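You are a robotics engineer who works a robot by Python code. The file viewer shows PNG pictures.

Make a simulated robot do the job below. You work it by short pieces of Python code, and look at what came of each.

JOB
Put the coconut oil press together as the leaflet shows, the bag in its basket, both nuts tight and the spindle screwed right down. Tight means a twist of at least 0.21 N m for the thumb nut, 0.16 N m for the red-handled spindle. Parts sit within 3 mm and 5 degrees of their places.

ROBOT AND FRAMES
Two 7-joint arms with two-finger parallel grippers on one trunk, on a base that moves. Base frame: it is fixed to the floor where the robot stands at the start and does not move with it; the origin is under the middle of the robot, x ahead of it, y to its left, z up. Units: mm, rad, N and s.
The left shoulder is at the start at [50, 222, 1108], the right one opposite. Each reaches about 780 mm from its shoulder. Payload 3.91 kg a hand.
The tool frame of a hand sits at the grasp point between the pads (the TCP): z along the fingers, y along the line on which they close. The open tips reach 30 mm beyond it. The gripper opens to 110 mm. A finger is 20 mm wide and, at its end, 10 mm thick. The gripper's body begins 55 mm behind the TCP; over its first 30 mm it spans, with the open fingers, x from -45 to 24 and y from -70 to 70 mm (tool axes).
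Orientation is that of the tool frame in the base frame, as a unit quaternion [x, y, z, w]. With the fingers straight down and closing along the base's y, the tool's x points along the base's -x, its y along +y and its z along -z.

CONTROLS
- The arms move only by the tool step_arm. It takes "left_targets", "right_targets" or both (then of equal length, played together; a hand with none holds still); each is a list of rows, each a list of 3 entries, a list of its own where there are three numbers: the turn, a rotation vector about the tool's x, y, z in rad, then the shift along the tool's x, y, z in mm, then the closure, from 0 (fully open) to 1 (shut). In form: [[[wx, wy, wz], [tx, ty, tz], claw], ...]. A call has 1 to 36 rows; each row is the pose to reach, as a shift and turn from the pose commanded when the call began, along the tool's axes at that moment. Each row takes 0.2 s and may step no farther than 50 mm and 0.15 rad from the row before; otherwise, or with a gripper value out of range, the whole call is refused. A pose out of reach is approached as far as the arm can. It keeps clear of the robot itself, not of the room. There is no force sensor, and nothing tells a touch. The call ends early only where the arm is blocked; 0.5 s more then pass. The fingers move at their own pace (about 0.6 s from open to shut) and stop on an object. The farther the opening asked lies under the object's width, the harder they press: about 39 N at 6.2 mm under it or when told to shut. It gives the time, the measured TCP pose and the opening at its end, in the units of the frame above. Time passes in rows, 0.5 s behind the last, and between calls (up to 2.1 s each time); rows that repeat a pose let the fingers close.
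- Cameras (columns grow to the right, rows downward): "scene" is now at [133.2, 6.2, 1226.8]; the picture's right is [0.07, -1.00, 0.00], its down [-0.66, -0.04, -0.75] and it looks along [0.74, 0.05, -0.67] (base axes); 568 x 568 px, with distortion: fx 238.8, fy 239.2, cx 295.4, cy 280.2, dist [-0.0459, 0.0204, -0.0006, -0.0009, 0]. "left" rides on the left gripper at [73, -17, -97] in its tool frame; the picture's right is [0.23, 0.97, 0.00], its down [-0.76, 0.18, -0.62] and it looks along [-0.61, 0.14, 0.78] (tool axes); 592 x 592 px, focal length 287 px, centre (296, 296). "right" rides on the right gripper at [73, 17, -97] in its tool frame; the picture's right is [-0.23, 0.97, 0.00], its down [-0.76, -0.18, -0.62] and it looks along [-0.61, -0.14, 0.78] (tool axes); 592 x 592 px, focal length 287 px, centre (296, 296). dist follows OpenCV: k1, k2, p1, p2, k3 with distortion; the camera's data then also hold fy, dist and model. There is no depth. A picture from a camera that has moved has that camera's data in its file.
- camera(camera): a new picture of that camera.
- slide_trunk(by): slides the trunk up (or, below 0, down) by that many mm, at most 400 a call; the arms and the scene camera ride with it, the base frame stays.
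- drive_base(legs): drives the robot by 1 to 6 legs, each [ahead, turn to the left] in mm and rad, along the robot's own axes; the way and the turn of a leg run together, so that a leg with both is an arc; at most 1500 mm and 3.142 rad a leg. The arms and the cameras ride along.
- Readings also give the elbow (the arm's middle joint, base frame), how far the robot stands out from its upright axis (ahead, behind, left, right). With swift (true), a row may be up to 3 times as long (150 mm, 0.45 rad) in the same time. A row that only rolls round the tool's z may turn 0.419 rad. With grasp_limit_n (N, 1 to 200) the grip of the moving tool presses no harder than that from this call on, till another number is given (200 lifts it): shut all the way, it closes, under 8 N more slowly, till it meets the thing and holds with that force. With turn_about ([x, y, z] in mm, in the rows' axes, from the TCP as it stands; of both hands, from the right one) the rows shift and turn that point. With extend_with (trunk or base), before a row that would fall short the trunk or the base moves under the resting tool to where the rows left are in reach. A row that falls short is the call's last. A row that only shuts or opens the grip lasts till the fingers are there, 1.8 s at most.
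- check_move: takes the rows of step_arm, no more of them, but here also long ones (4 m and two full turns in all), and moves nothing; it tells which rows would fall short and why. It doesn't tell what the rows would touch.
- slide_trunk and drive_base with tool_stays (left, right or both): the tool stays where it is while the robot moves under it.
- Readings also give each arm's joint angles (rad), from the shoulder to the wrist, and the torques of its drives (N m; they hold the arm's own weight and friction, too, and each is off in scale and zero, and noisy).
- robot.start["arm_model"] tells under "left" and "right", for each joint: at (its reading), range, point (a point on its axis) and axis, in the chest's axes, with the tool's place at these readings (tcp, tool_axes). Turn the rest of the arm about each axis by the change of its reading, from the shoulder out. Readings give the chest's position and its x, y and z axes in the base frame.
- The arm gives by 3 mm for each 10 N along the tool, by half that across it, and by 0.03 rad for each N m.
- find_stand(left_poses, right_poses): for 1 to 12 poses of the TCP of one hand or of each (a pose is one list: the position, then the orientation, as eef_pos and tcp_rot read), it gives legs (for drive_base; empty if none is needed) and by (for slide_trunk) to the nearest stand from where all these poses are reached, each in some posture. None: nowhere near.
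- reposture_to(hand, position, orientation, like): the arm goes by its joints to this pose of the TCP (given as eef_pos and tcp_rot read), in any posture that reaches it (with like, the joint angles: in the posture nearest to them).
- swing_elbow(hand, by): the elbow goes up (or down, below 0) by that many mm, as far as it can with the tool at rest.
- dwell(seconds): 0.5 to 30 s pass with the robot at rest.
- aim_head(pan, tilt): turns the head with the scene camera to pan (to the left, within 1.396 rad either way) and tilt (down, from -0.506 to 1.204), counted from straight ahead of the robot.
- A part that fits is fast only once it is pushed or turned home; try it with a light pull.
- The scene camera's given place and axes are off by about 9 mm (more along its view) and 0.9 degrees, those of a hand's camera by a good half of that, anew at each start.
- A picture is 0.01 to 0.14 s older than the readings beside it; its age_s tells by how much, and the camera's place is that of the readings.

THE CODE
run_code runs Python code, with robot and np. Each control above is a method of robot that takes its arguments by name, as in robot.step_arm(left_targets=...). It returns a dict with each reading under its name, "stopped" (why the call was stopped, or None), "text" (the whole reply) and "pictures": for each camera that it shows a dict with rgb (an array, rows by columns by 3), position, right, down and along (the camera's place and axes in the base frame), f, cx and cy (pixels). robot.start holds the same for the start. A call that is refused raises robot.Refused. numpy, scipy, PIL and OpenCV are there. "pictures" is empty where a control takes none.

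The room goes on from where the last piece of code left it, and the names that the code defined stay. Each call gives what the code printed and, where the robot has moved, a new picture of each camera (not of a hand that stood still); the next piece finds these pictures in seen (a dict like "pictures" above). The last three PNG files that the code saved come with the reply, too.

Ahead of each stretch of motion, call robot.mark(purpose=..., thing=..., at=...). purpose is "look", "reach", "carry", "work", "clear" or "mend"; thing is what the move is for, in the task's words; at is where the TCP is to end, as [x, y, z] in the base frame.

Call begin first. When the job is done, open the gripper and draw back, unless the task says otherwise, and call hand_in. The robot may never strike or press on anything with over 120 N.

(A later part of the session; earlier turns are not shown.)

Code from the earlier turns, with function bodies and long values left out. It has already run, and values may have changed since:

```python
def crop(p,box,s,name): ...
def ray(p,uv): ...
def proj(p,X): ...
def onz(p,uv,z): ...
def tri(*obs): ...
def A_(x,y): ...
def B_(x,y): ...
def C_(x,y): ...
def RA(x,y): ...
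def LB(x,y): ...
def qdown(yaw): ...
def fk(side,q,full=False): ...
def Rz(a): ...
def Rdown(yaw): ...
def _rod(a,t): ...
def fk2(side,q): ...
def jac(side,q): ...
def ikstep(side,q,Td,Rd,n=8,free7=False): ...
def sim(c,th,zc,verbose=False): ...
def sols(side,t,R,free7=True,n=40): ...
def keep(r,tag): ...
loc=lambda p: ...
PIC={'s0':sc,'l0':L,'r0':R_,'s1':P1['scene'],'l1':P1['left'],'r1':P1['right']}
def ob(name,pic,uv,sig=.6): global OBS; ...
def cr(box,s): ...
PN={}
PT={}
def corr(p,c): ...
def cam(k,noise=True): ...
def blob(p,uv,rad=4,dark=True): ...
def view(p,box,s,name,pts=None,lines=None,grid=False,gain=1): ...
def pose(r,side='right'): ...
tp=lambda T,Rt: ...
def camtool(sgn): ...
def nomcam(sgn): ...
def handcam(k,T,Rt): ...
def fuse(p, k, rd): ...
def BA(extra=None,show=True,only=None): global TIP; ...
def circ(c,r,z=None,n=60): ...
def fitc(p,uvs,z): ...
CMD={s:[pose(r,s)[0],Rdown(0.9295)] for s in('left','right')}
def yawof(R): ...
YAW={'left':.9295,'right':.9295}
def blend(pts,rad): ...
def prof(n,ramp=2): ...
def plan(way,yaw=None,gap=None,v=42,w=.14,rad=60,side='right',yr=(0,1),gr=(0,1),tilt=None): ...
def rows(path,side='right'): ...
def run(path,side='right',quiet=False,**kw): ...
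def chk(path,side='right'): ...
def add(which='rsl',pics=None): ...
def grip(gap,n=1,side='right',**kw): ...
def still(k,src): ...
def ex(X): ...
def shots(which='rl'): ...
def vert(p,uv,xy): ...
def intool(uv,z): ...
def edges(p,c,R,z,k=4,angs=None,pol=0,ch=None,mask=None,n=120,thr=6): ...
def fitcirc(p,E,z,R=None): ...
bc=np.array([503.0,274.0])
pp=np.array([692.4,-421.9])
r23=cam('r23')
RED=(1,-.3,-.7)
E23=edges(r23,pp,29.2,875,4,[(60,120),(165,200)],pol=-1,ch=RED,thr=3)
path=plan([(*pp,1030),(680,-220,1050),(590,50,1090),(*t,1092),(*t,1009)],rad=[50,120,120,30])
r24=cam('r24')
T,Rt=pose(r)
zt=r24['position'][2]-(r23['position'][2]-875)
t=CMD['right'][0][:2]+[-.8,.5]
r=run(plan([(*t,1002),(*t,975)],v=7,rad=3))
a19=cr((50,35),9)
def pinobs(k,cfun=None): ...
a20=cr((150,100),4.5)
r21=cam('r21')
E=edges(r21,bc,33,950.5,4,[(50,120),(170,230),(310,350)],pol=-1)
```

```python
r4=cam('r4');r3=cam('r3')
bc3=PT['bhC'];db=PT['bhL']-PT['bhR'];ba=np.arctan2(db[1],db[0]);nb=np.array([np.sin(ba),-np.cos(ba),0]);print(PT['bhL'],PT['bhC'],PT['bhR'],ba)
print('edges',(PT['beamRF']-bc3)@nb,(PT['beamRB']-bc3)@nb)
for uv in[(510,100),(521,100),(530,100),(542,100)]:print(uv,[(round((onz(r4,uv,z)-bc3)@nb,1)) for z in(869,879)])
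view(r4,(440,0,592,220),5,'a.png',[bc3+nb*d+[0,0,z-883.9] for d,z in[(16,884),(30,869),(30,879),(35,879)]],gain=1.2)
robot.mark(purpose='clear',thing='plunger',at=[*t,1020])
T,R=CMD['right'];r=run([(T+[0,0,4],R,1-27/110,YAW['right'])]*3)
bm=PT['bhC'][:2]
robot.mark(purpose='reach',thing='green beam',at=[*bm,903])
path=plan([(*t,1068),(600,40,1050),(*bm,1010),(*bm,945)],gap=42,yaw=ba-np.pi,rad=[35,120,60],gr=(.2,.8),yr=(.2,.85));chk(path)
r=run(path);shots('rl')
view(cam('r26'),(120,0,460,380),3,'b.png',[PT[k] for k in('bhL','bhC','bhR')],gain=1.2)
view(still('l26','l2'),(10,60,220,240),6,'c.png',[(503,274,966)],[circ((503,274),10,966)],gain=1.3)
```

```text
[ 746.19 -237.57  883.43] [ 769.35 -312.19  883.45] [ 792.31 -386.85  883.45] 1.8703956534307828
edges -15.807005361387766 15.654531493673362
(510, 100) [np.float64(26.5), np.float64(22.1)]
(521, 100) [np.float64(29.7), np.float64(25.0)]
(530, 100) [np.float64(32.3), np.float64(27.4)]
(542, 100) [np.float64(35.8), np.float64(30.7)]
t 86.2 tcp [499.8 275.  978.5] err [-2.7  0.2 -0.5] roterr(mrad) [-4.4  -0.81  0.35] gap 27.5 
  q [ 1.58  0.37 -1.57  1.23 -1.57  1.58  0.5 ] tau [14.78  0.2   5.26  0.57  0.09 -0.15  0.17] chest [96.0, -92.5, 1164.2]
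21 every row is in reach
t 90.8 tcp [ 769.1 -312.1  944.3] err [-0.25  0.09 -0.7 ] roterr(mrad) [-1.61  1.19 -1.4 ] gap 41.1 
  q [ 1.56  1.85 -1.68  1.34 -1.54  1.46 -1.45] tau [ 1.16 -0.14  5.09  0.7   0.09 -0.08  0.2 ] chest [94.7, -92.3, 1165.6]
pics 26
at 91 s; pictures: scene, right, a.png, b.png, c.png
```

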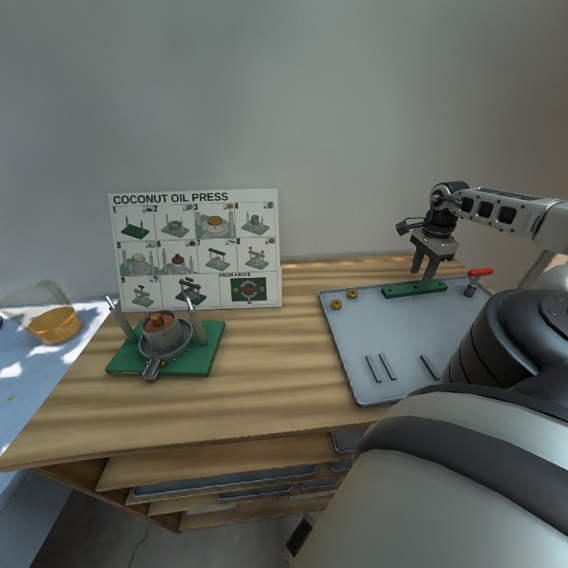

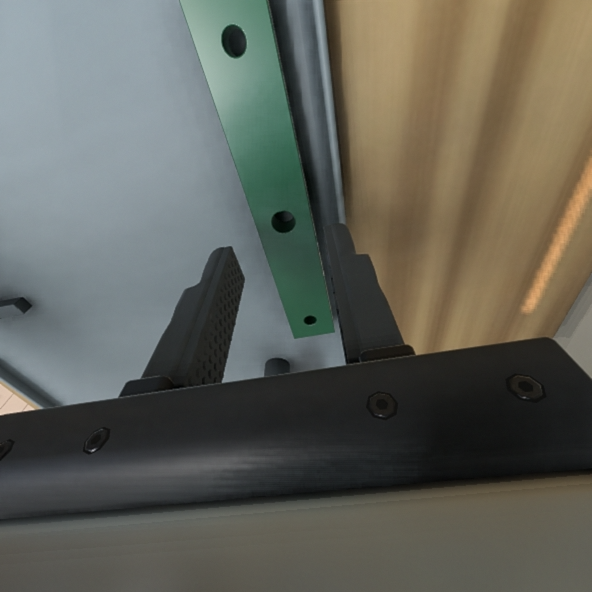

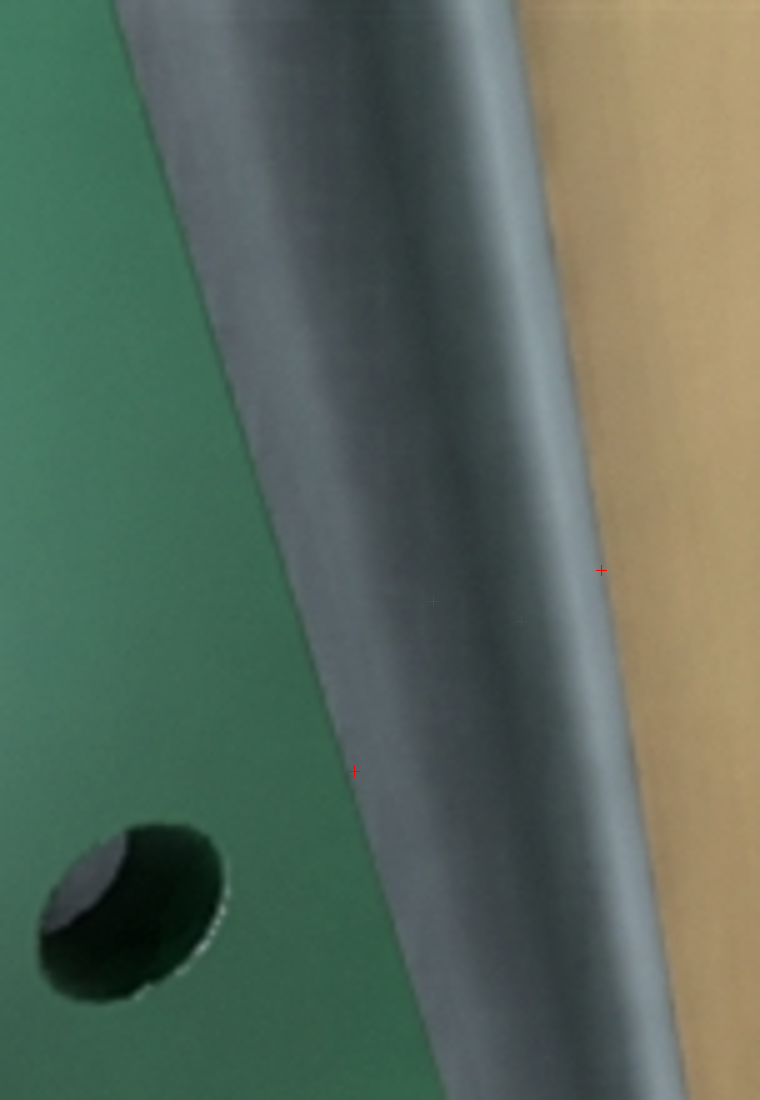

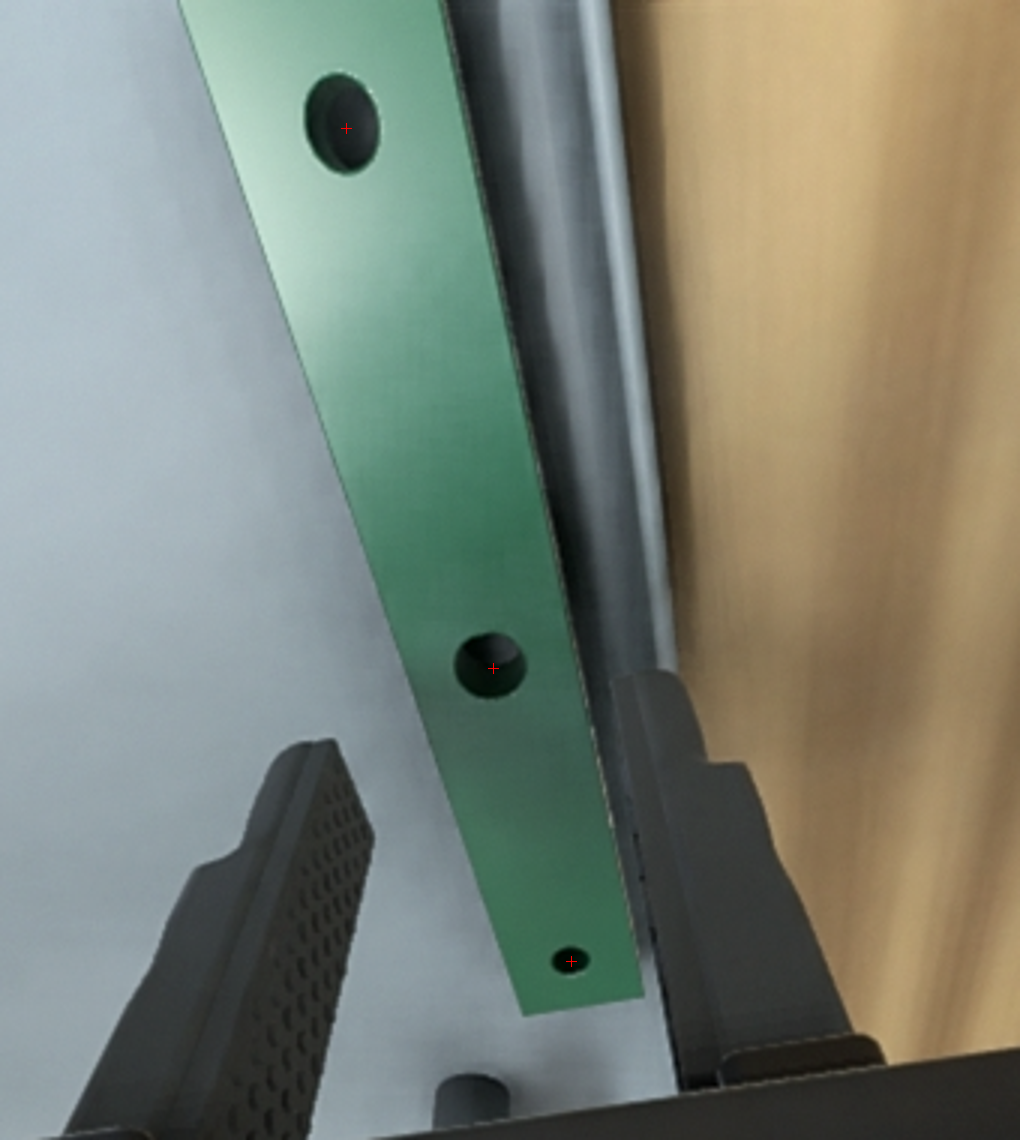

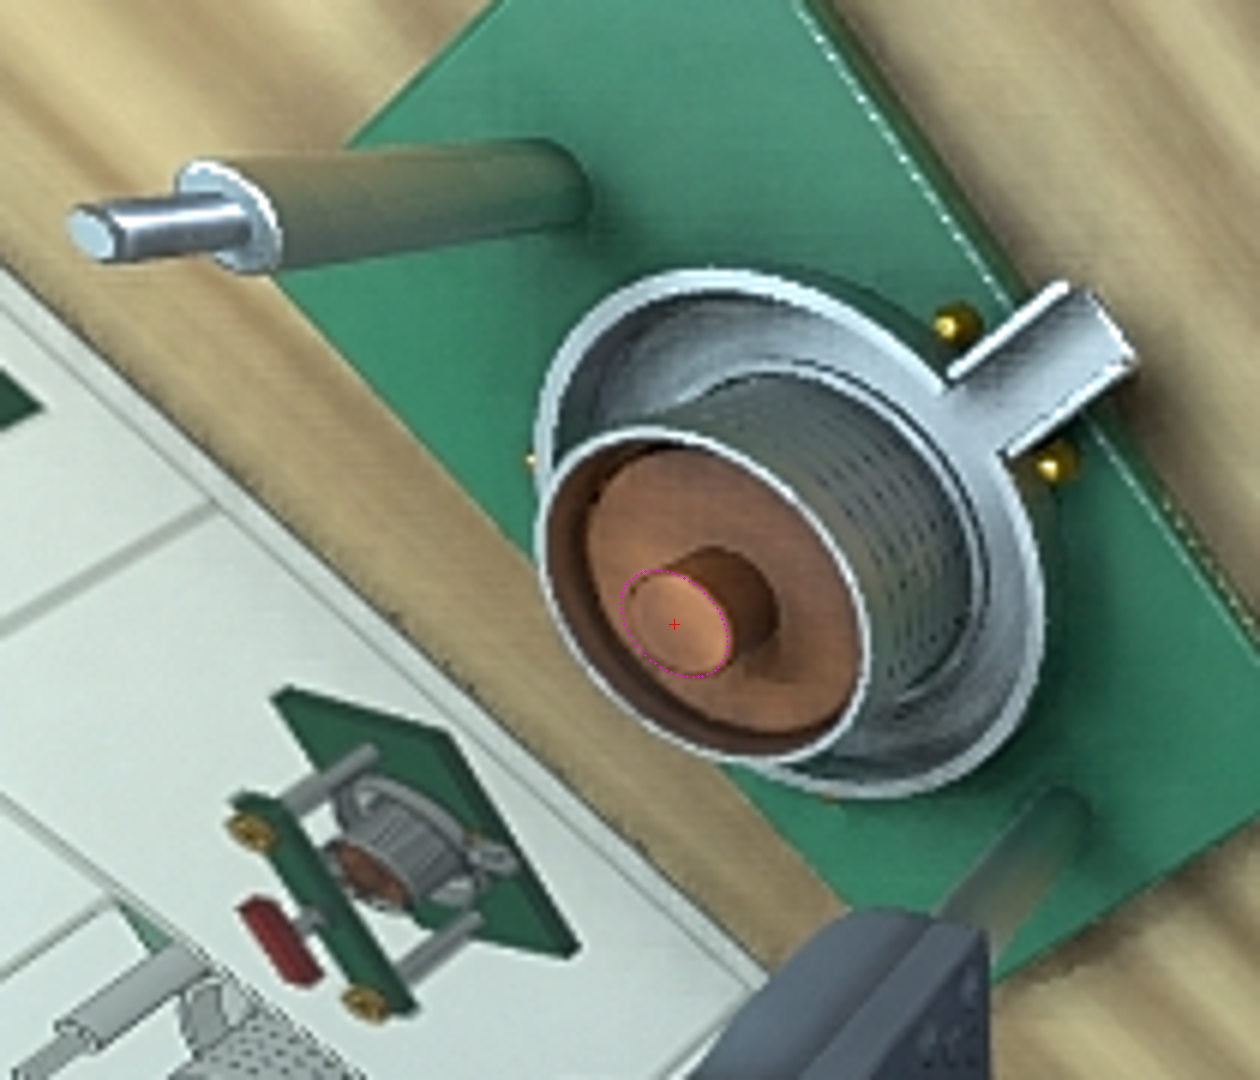

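```python
a26=cr((120,0),3)
for n,uv in dict(bhL=(343,124),bhC=(490,665),bhR=(570,960),beamRF=(524,1017),beamRB=(643,996)).items():ob(n,'r26',a26(*uv),.4)
print([onz(cam('r26'),a26(*uv),883.5) for uv in[(343,124),(490,665),(570,960)]])
g=bm+[-.8,.2]-.5*nb[:2]
r=run(plan([(*g,925),(*g,905)],gap=37,v=14,rad=8,gr=(0,.4)))
r=grip(0);shots('r')
view(cam('r27'),(150,0,430,390),3,'b.png',[PT[k] for k in('bhL','bhC','bhR')],gain=1.2)
```

```text
[array([ 745.74, -237.13,  883.5 ]), array([ 768.71, -311.51,  883.5 ]), array([ 791.75, -386.24,  883.5 ])]
t 92.0 tcp [ 767.3 -312.7  904. ] err [-0.77 -0.56 -1.  ] roterr(mrad) [-1.61  1.19 -1.4 ] gap 37.1 
  q [ 1.52  1.83 -1.79  1.32 -1.49  1.32 -1.45] tau [ 1.15  0.77  5.11  0.19  0.11 -0.07  0.24] chest [94.7, -92.4, 1165.6]
t 92.6 tcp [ 767.3 -312.7  904.2] err [-0.77 -0.56 -0.8 ] roterr(mrad) [-2.8  -0.42 -1.4 ] gap 31.9 
  q [ 1.52  1.83 -1.79  1.33 -1.49  1.32 -1.45] tau [ 1.26  0.69  5.32 -0.32  0.12  0.    0.15] chest [94.6, -92.3, 1165.6]
pics 27
at 93 s; pictures: scene, right, b.png
```

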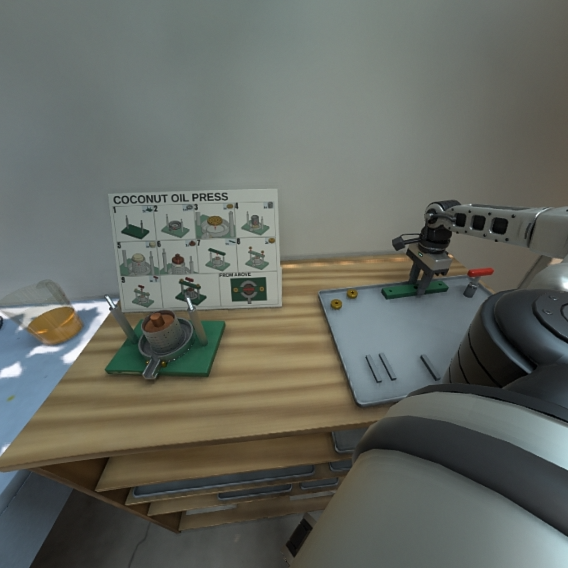

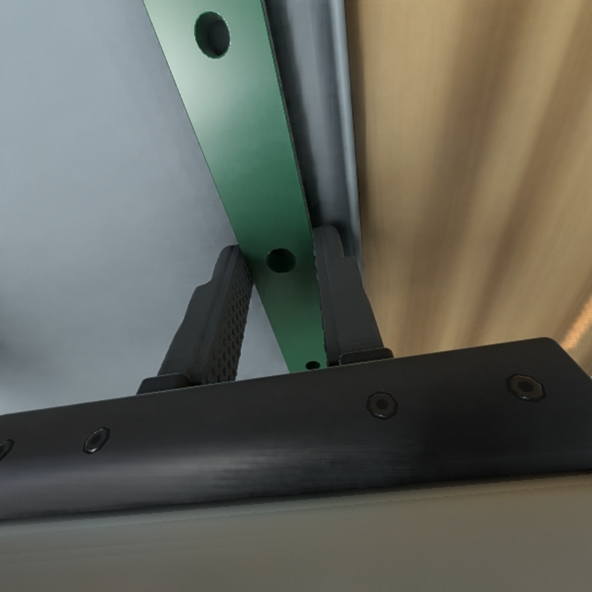

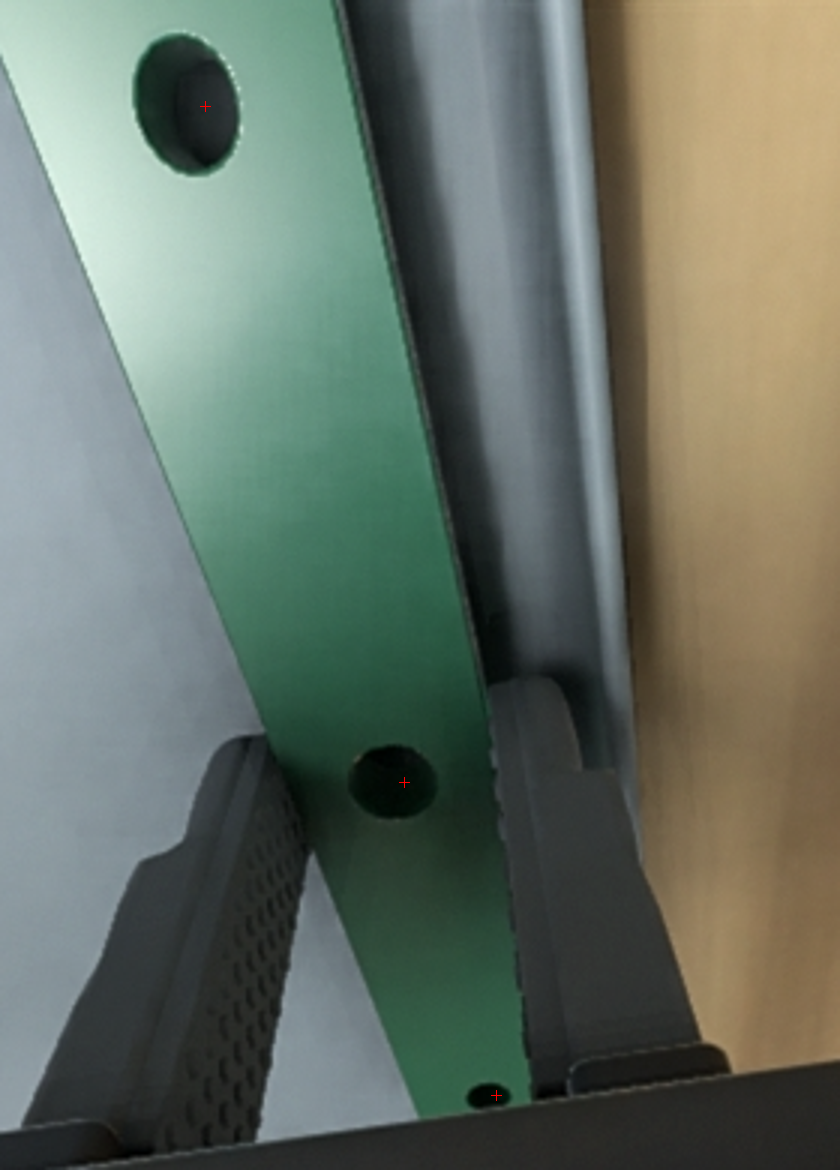

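```python
a27=cr((150,0),3)
hb=[intool(a27(*uv),904.1-883.5) for uv in[(187,104),(393,782),(488,1096)]];print(np.array(hb))
sL,sR=PT['studL'],PT['studR'];pc=(sL+sR)[:2]/2;sa=np.arctan2(*(sL-sR)[[1,0]]);print(pc,sa,np.linalg.norm(sL-sR))
ia=np.arctan2((hb[0]-hb[2])[1],(hb[0]-hb[2])[0]);yb=sa-np.pi+ia;print(ia,yb)
t=pc-(Rdown(yb)@hb[1])[:2]
robot.mark(purpose='carry',thing='green beam onto the two studs',at=[*t,1023])
path=plan([(*g,1020),(600,0,1085),(*t,1090),(*t,1061)],yaw=yb,rad=[70,130,25],yr=(.2,.8));chk(path)
r=run(path);shots('rls')
view(cam('r28'),(130,0,430,390),3,'a.png',[sL,sR],gain=1.2)
view(still('l28','l2'),(0,40,160,260),5.5,'b.png',[sL,sR],gain=1.3)
view(cam('s28'),(85,260,225,350),9,'c.png',[sL,sR],gain=1.5)
```

```text
[[ 78.61   0.08  20.6 ]
 [  0.74   0.18  20.6 ]
 [-77.     0.19  20.6 ]]
[502.64 273.42] 1.675311957029039 156.25039747811587
-0.0006896256099442678 -1.4669703221706984
21 every row is in reach
t 97.7 tcp [ 501.9  270.  1061.4] err [-0.64 -2.67  0.4 ] roterr(mrad) [0.   0.   3.72] gap 31.7 
  q [ 1.69  0.36 -1.47  1.21 -1.51  1.74  0.11] tau [17.03 -0.33  6.43  0.21  0.16 -0.07  0.2 ] chest [95.0, -92.3, 1165.2]
pics 28
at 98 s; pictures: scene, right, a.png, b.png, c.png
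```

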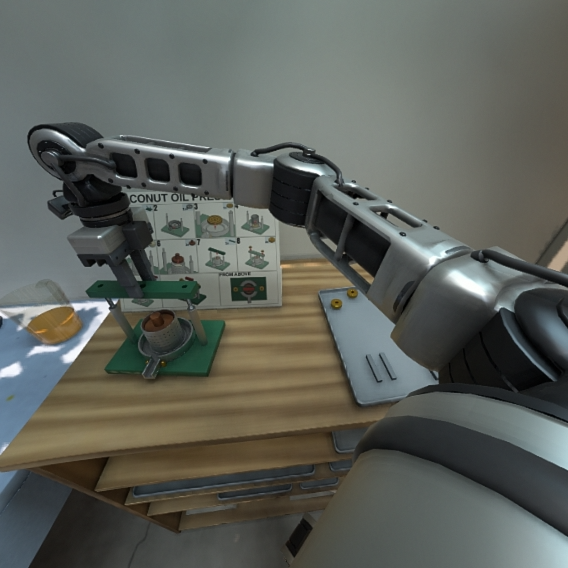

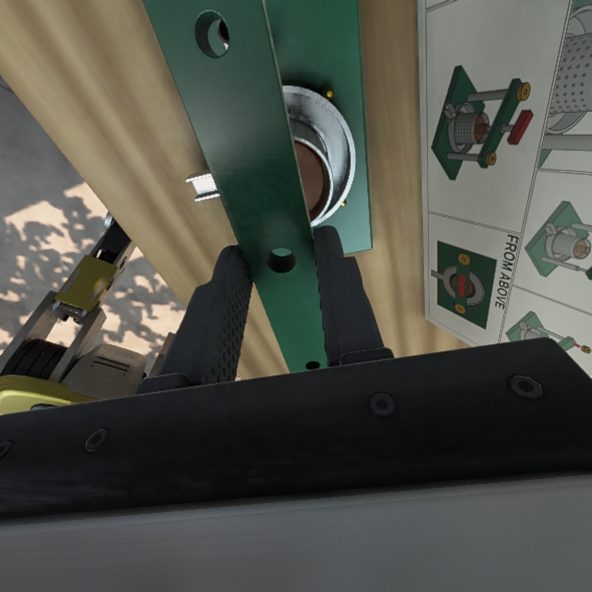

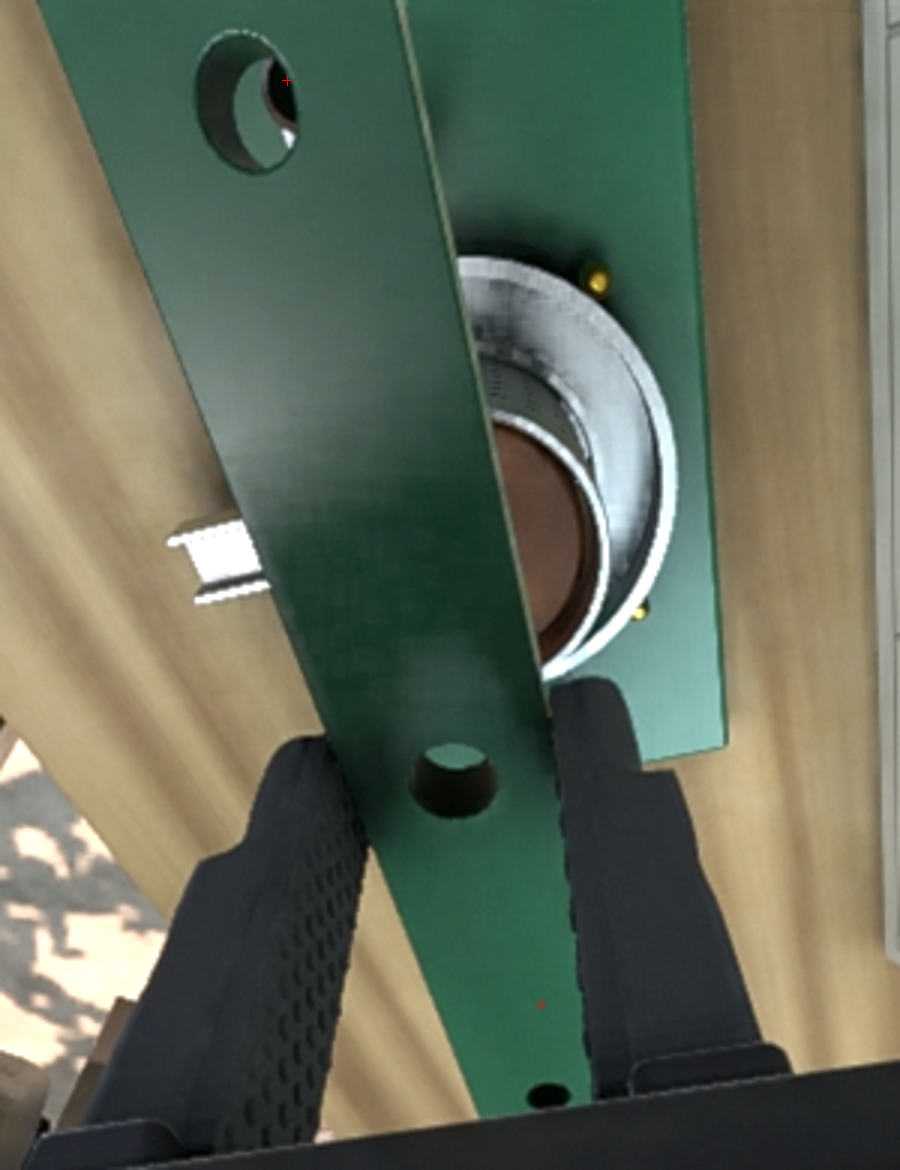

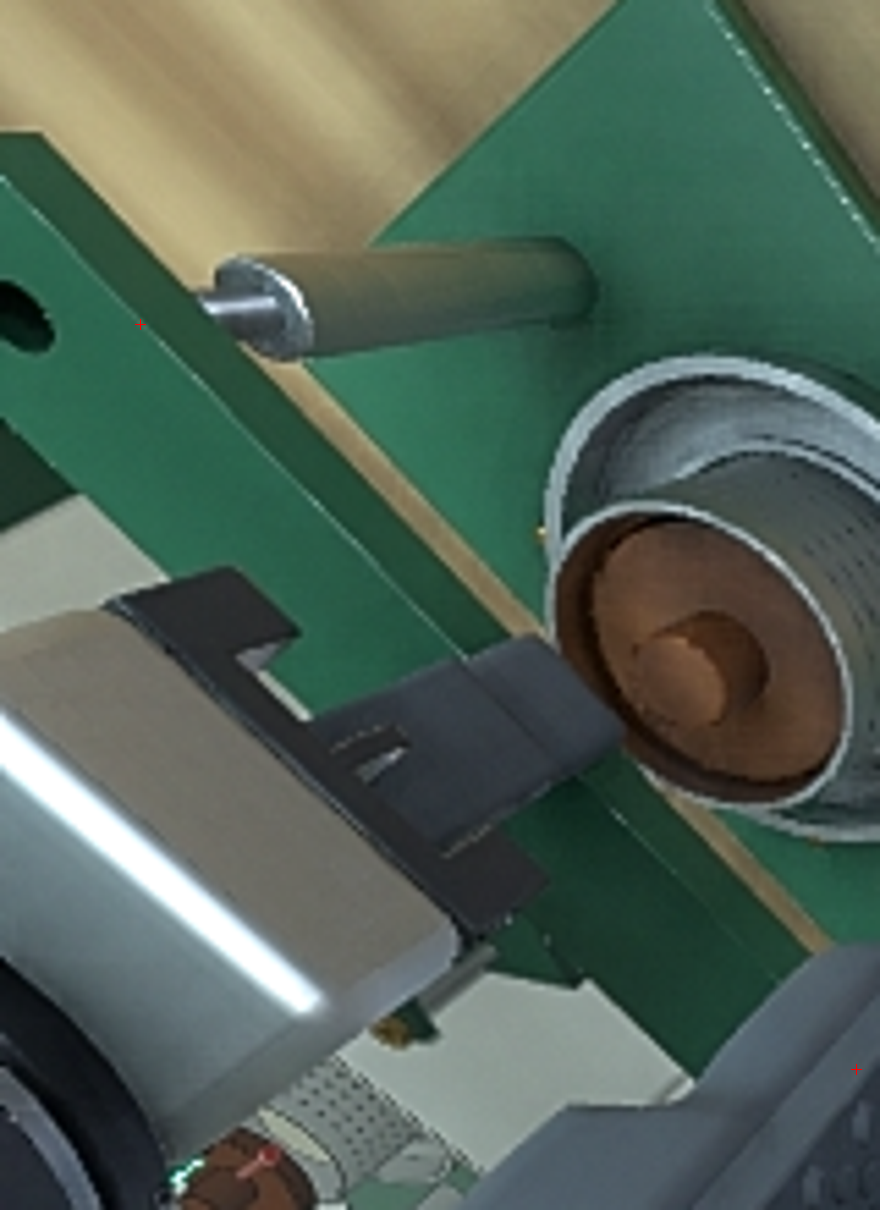

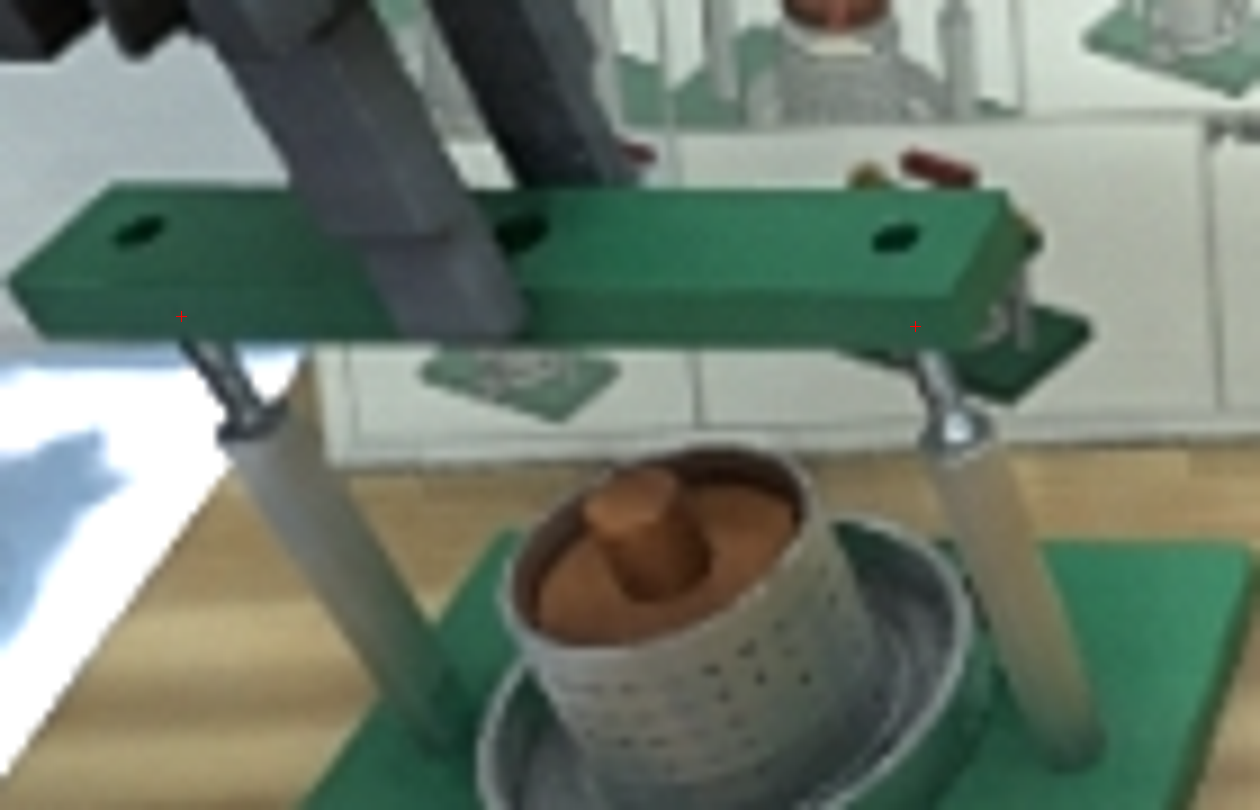

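```python
view(cam('r28'),(180,0,250,70),15,'a.png',[sL],[circ(sL,3,1017.8),circ(sL,4,1016.6)],gain=1.8)
a28=cr((130,0),3)
ob('pinBL','r28',a28(598,282),.5);ob('pinBR','r28',a28(640,613),.5);ob('cBR','r28',a28(726,748),.7);ob('leafBR','r28',a28(888,962),1)
view(still('l28','l2'),(0,50,80,130),13,'b.png',[sR,PT['shR']],[circ(PT['shR'],8)],gain=1.5)
view(cam('s28'),(85,260,225,350),9,'c.png',[sL,sR,PT['shL'],PT['shR']],gain=1.5)
```

```text
at 98 s; pictures: a.png, b.png, c.png
```

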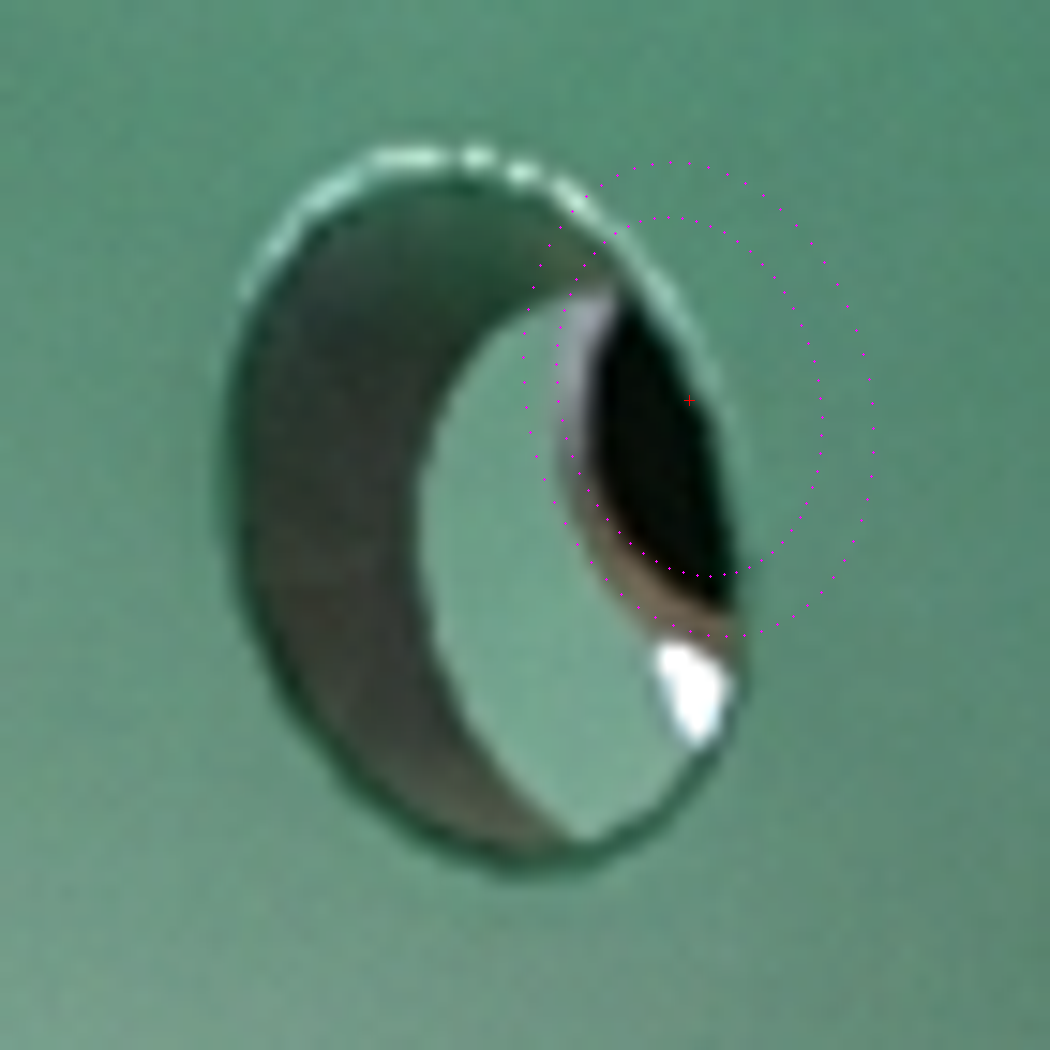

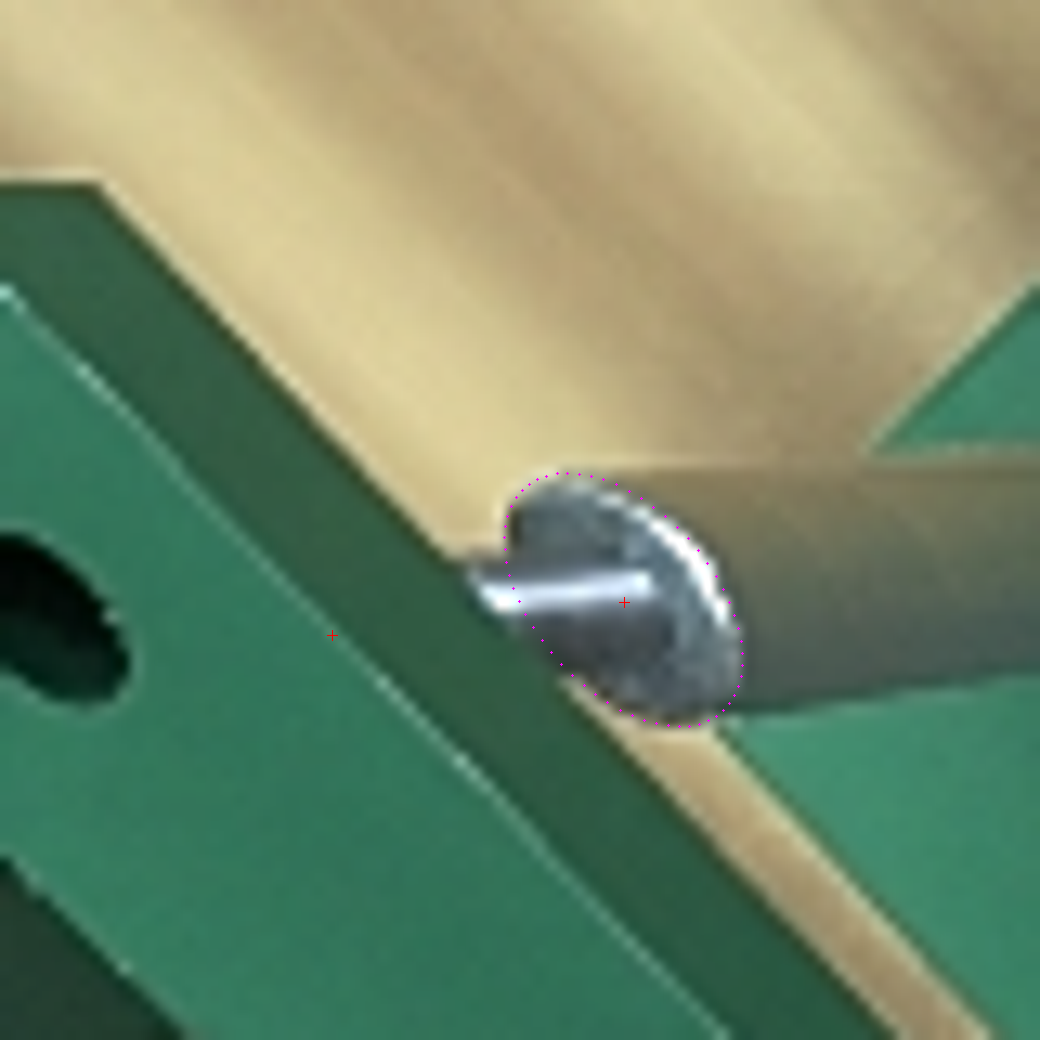

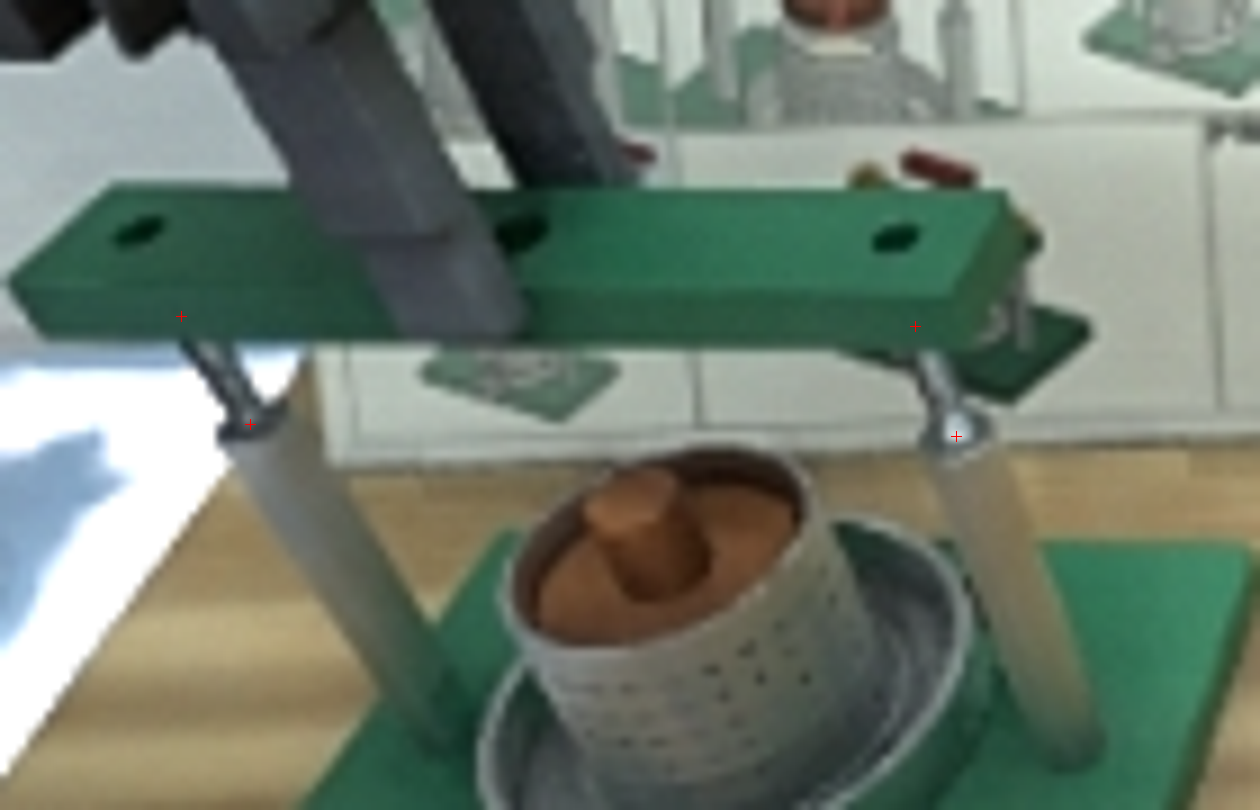

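```python
z28=cr((180,0),15);y28=cr((0,50),13);x28=cr((85,260),9)
ob('studL','r28',z28(731,427),.5);ob('shR','l2',y28(624,600),.3)
ob('kL','r28',z28(482,517),.4);ob('kL','s28',x28(139,230),.4);ob('kR','r28',a28(549,1096),.4);ob('kR','l2',y28(46,618),.5);ob('kR','s28',x28(896,239),.4)
ob('kC','r28',a28(453,781),.4);ob('kC','s28',x28(521,234),1);ob('shL','s28',x28(251,423),.6);ob('shR','s28',x28(956,433),.6)
ex1=ex
def ex(X):
    return ex1(X)+[*((X['kL']+X['kR'])/2-X['kC'])/.15,(np.linalg.norm(X['kL']-X['kR'])-np.linalg.norm(X['bhL']-X['bhR']))/.15]
BA(ex,only=['kL','kC','kR','studL','studR','shL','shR'])
print(PN['r28'],PT['studL']-PT['kL'],PT['studR']-PT['kR'],np.linalg.norm(PT['kL']-PT['kR']))
E=edges(cam('r28'),PT['kL'],4.8,PT['kL'][2],3,None);print(fitcirc(cam('r28'),E,PT['kL'][2]))
```

```text
s [-2.35 -4.76 -9.9 ] [ 0.11 -0.09  0.42]
l [-1.88 -0.86  7.61] [0.15 0.42 0.55]
r [5.74 0.4  7.94] [-0.19  0.58 -0.12]
tip [ 9.37 56.27 27.37] cost 84.73639426096105 [[0.2, 0.0], [-0.7, 0.2], [0.1, -0.4], [0.3, 0.3], [-0.0, 0.7], [0.1, 0.3], [-0.4, -0.8], [0.1, -0.5]]
kC [ 501.98  270.66 1040.34] {'r28': 0.1, 's28': 0.8}
kL [ 493.32  348.16 1040.52] {'r28': 0.0, 's28': 0.3}
kR [ 510.64  193.13 1040.18] {'r28': 0.0, 'l2': 0.0, 's28': 0.1}
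shL [494.66 351.12 987.05] {'s0': 0.5, 'l0': 0.1, 'r2': 0.6, 's2': 0.7, 'r19': 0.7, 's28': 0.3}
shR [510.76 195.69 986.99] {'s0': 0.8, 'l0': 0.2, 'r2': 0.2, 's2': 0.8, 'l2': 0.1, 's28': 0.3}
studL [ 494.7   350.99 1017.81] {'s0': 0.4, 'l0': 0.4, 'r2': 0.4, 's2': 0.2, 'r19': 0.3, 'r28': 0.4}
studR [ 510.92  195.75 1017.77] {'s0': 0.3, 'l0': 0.6, 'l2': 0.6, 'r2': 0.1, 's2': 0.8}
[-0.51 -0.41  0.05  0.    0.   -0.  ] [  1.38   2.83 -22.71] [  0.27   2.62 -22.41] 155.99799351543524
(array([493.18, 347.92]), np.float64(4.91), 0.09, 120)
at 98 s; pictures: none, as the robot has not moved
```

```python
t=CMD['right'][0][:2]+[.85,2.7]
r=run(plan([(*t,1058),(*t,1049)],yaw=YAW['right']-.007,v=4,rad=2,yr=(0,.3)));shots('rl')
view(cam('r29'),(180,0,250,70),12,'a.png',[sL],None,gain=1.8)
view(still('l29','l2'),(0,50,80,130),10,'b.png',[sR],None,gain=1.5)
```

```text
t 99.1 tcp [ 503.1  275.3 1049.6] err [-0.29 -0.07  0.6 ] roterr(mrad) [-0.14  2.83  5.07] gap 31.7 
  q [ 1.67  0.35 -1.48  1.19 -1.53  1.72  0.1 ] tau [16.5  -0.11  6.4  -0.03 -0.03 -0.33  0.18] chest [94.9, -92.5, 1165.2]
pics 29
at 99 s; pictures: scene, right, a.png, b.png
```

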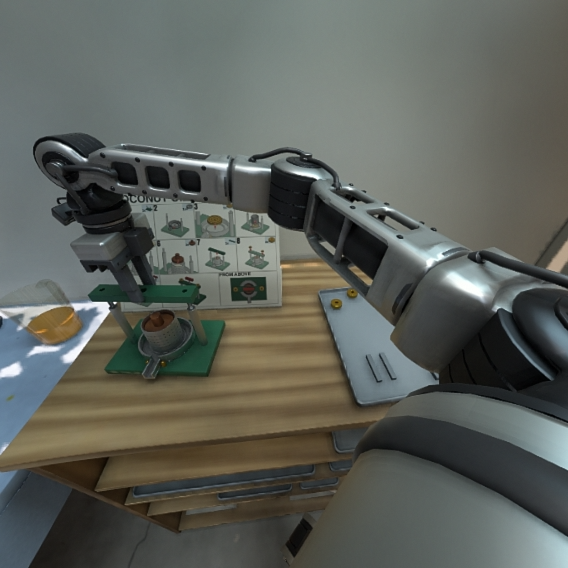

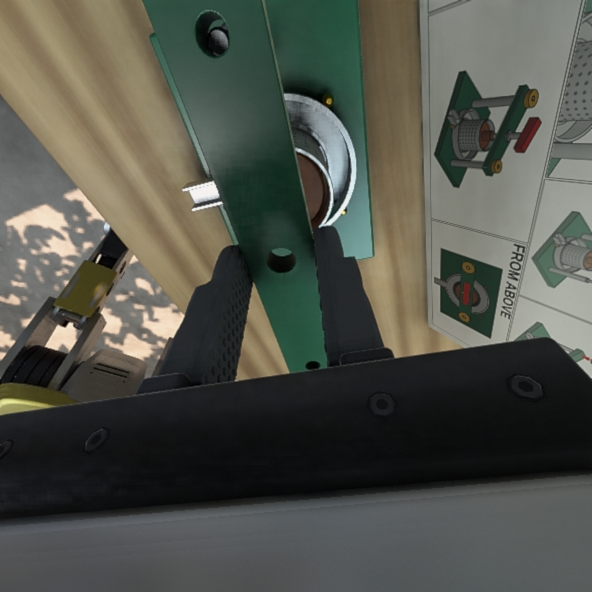

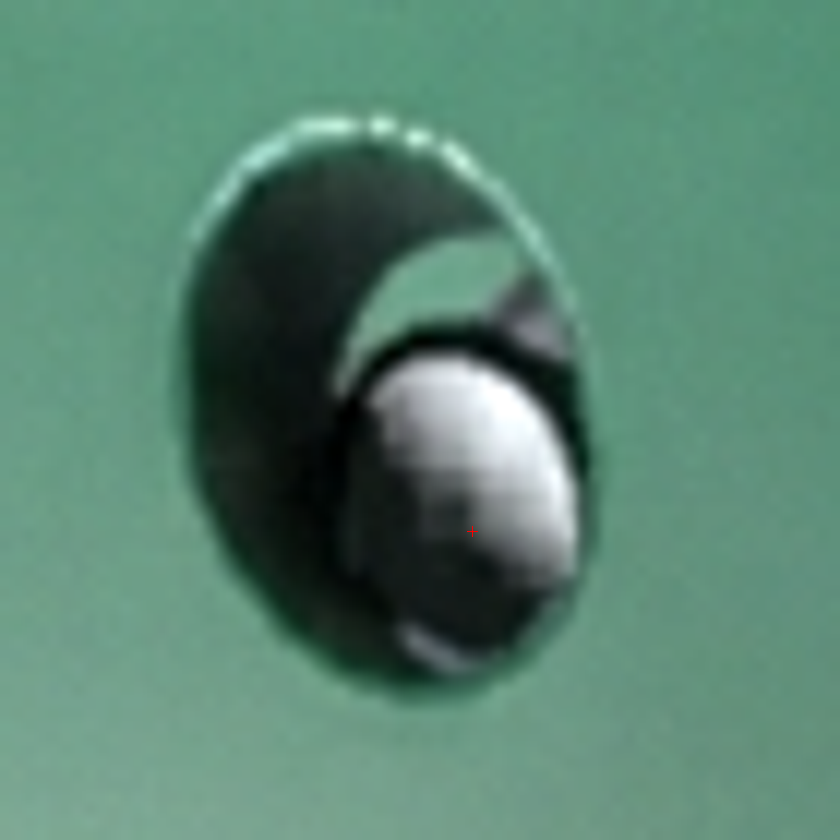

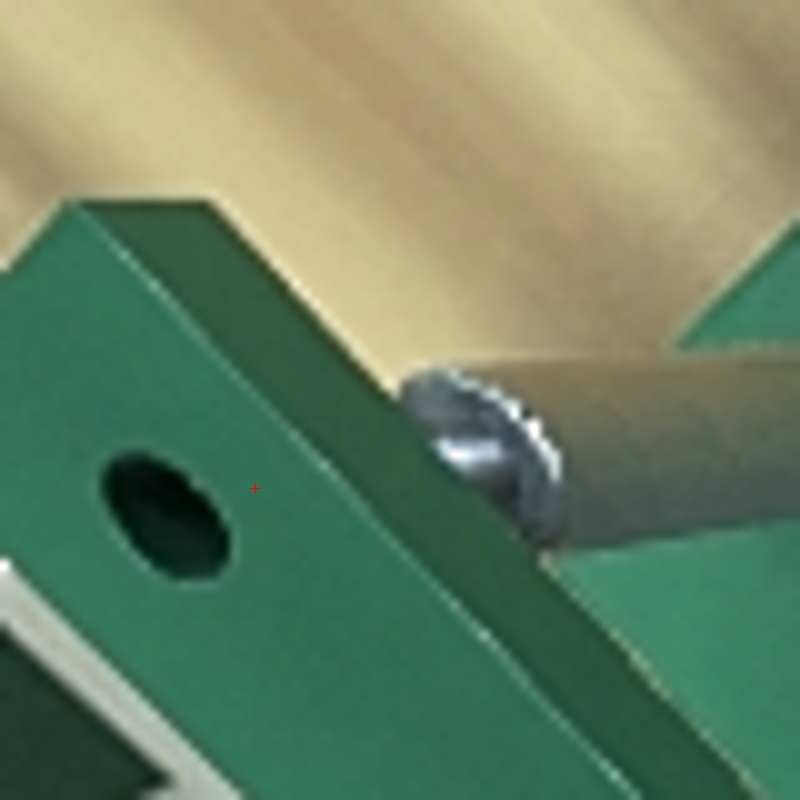

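```python
t=CMD['right'][0][:2]+[0,-.9]
r=run(plan([(*t,1045),(*t,1021.8)],v=6,rad=2));shots('rl')
view(cam('r30'),(130,0,430,390),3,'a.png',[sL,sR],gain=1.2)
view(still('l30','l2'),(0,50,80,130),10,'b.png',[sR,(*sR[:2],1002)],[circ(sR,4.8,1002)],gain=1.5)
```

```text
t 100.7 tcp [ 503.2  274.7 1022.9] err [-0.19  0.23  1.1 ] roterr(mrad) [-2.83 -0.14  5.07] gap 31.7 
  q [ 1.63  0.37 -1.5   1.22 -1.55  1.68  0.11] tau [14.88 -0.26  5.32 -0.16 -0.03 -0.08  0.17] chest [94.7, -92.5, 1165.2]
pics 30
at 101 s; pictures: scene, right, a.png, b.png
```

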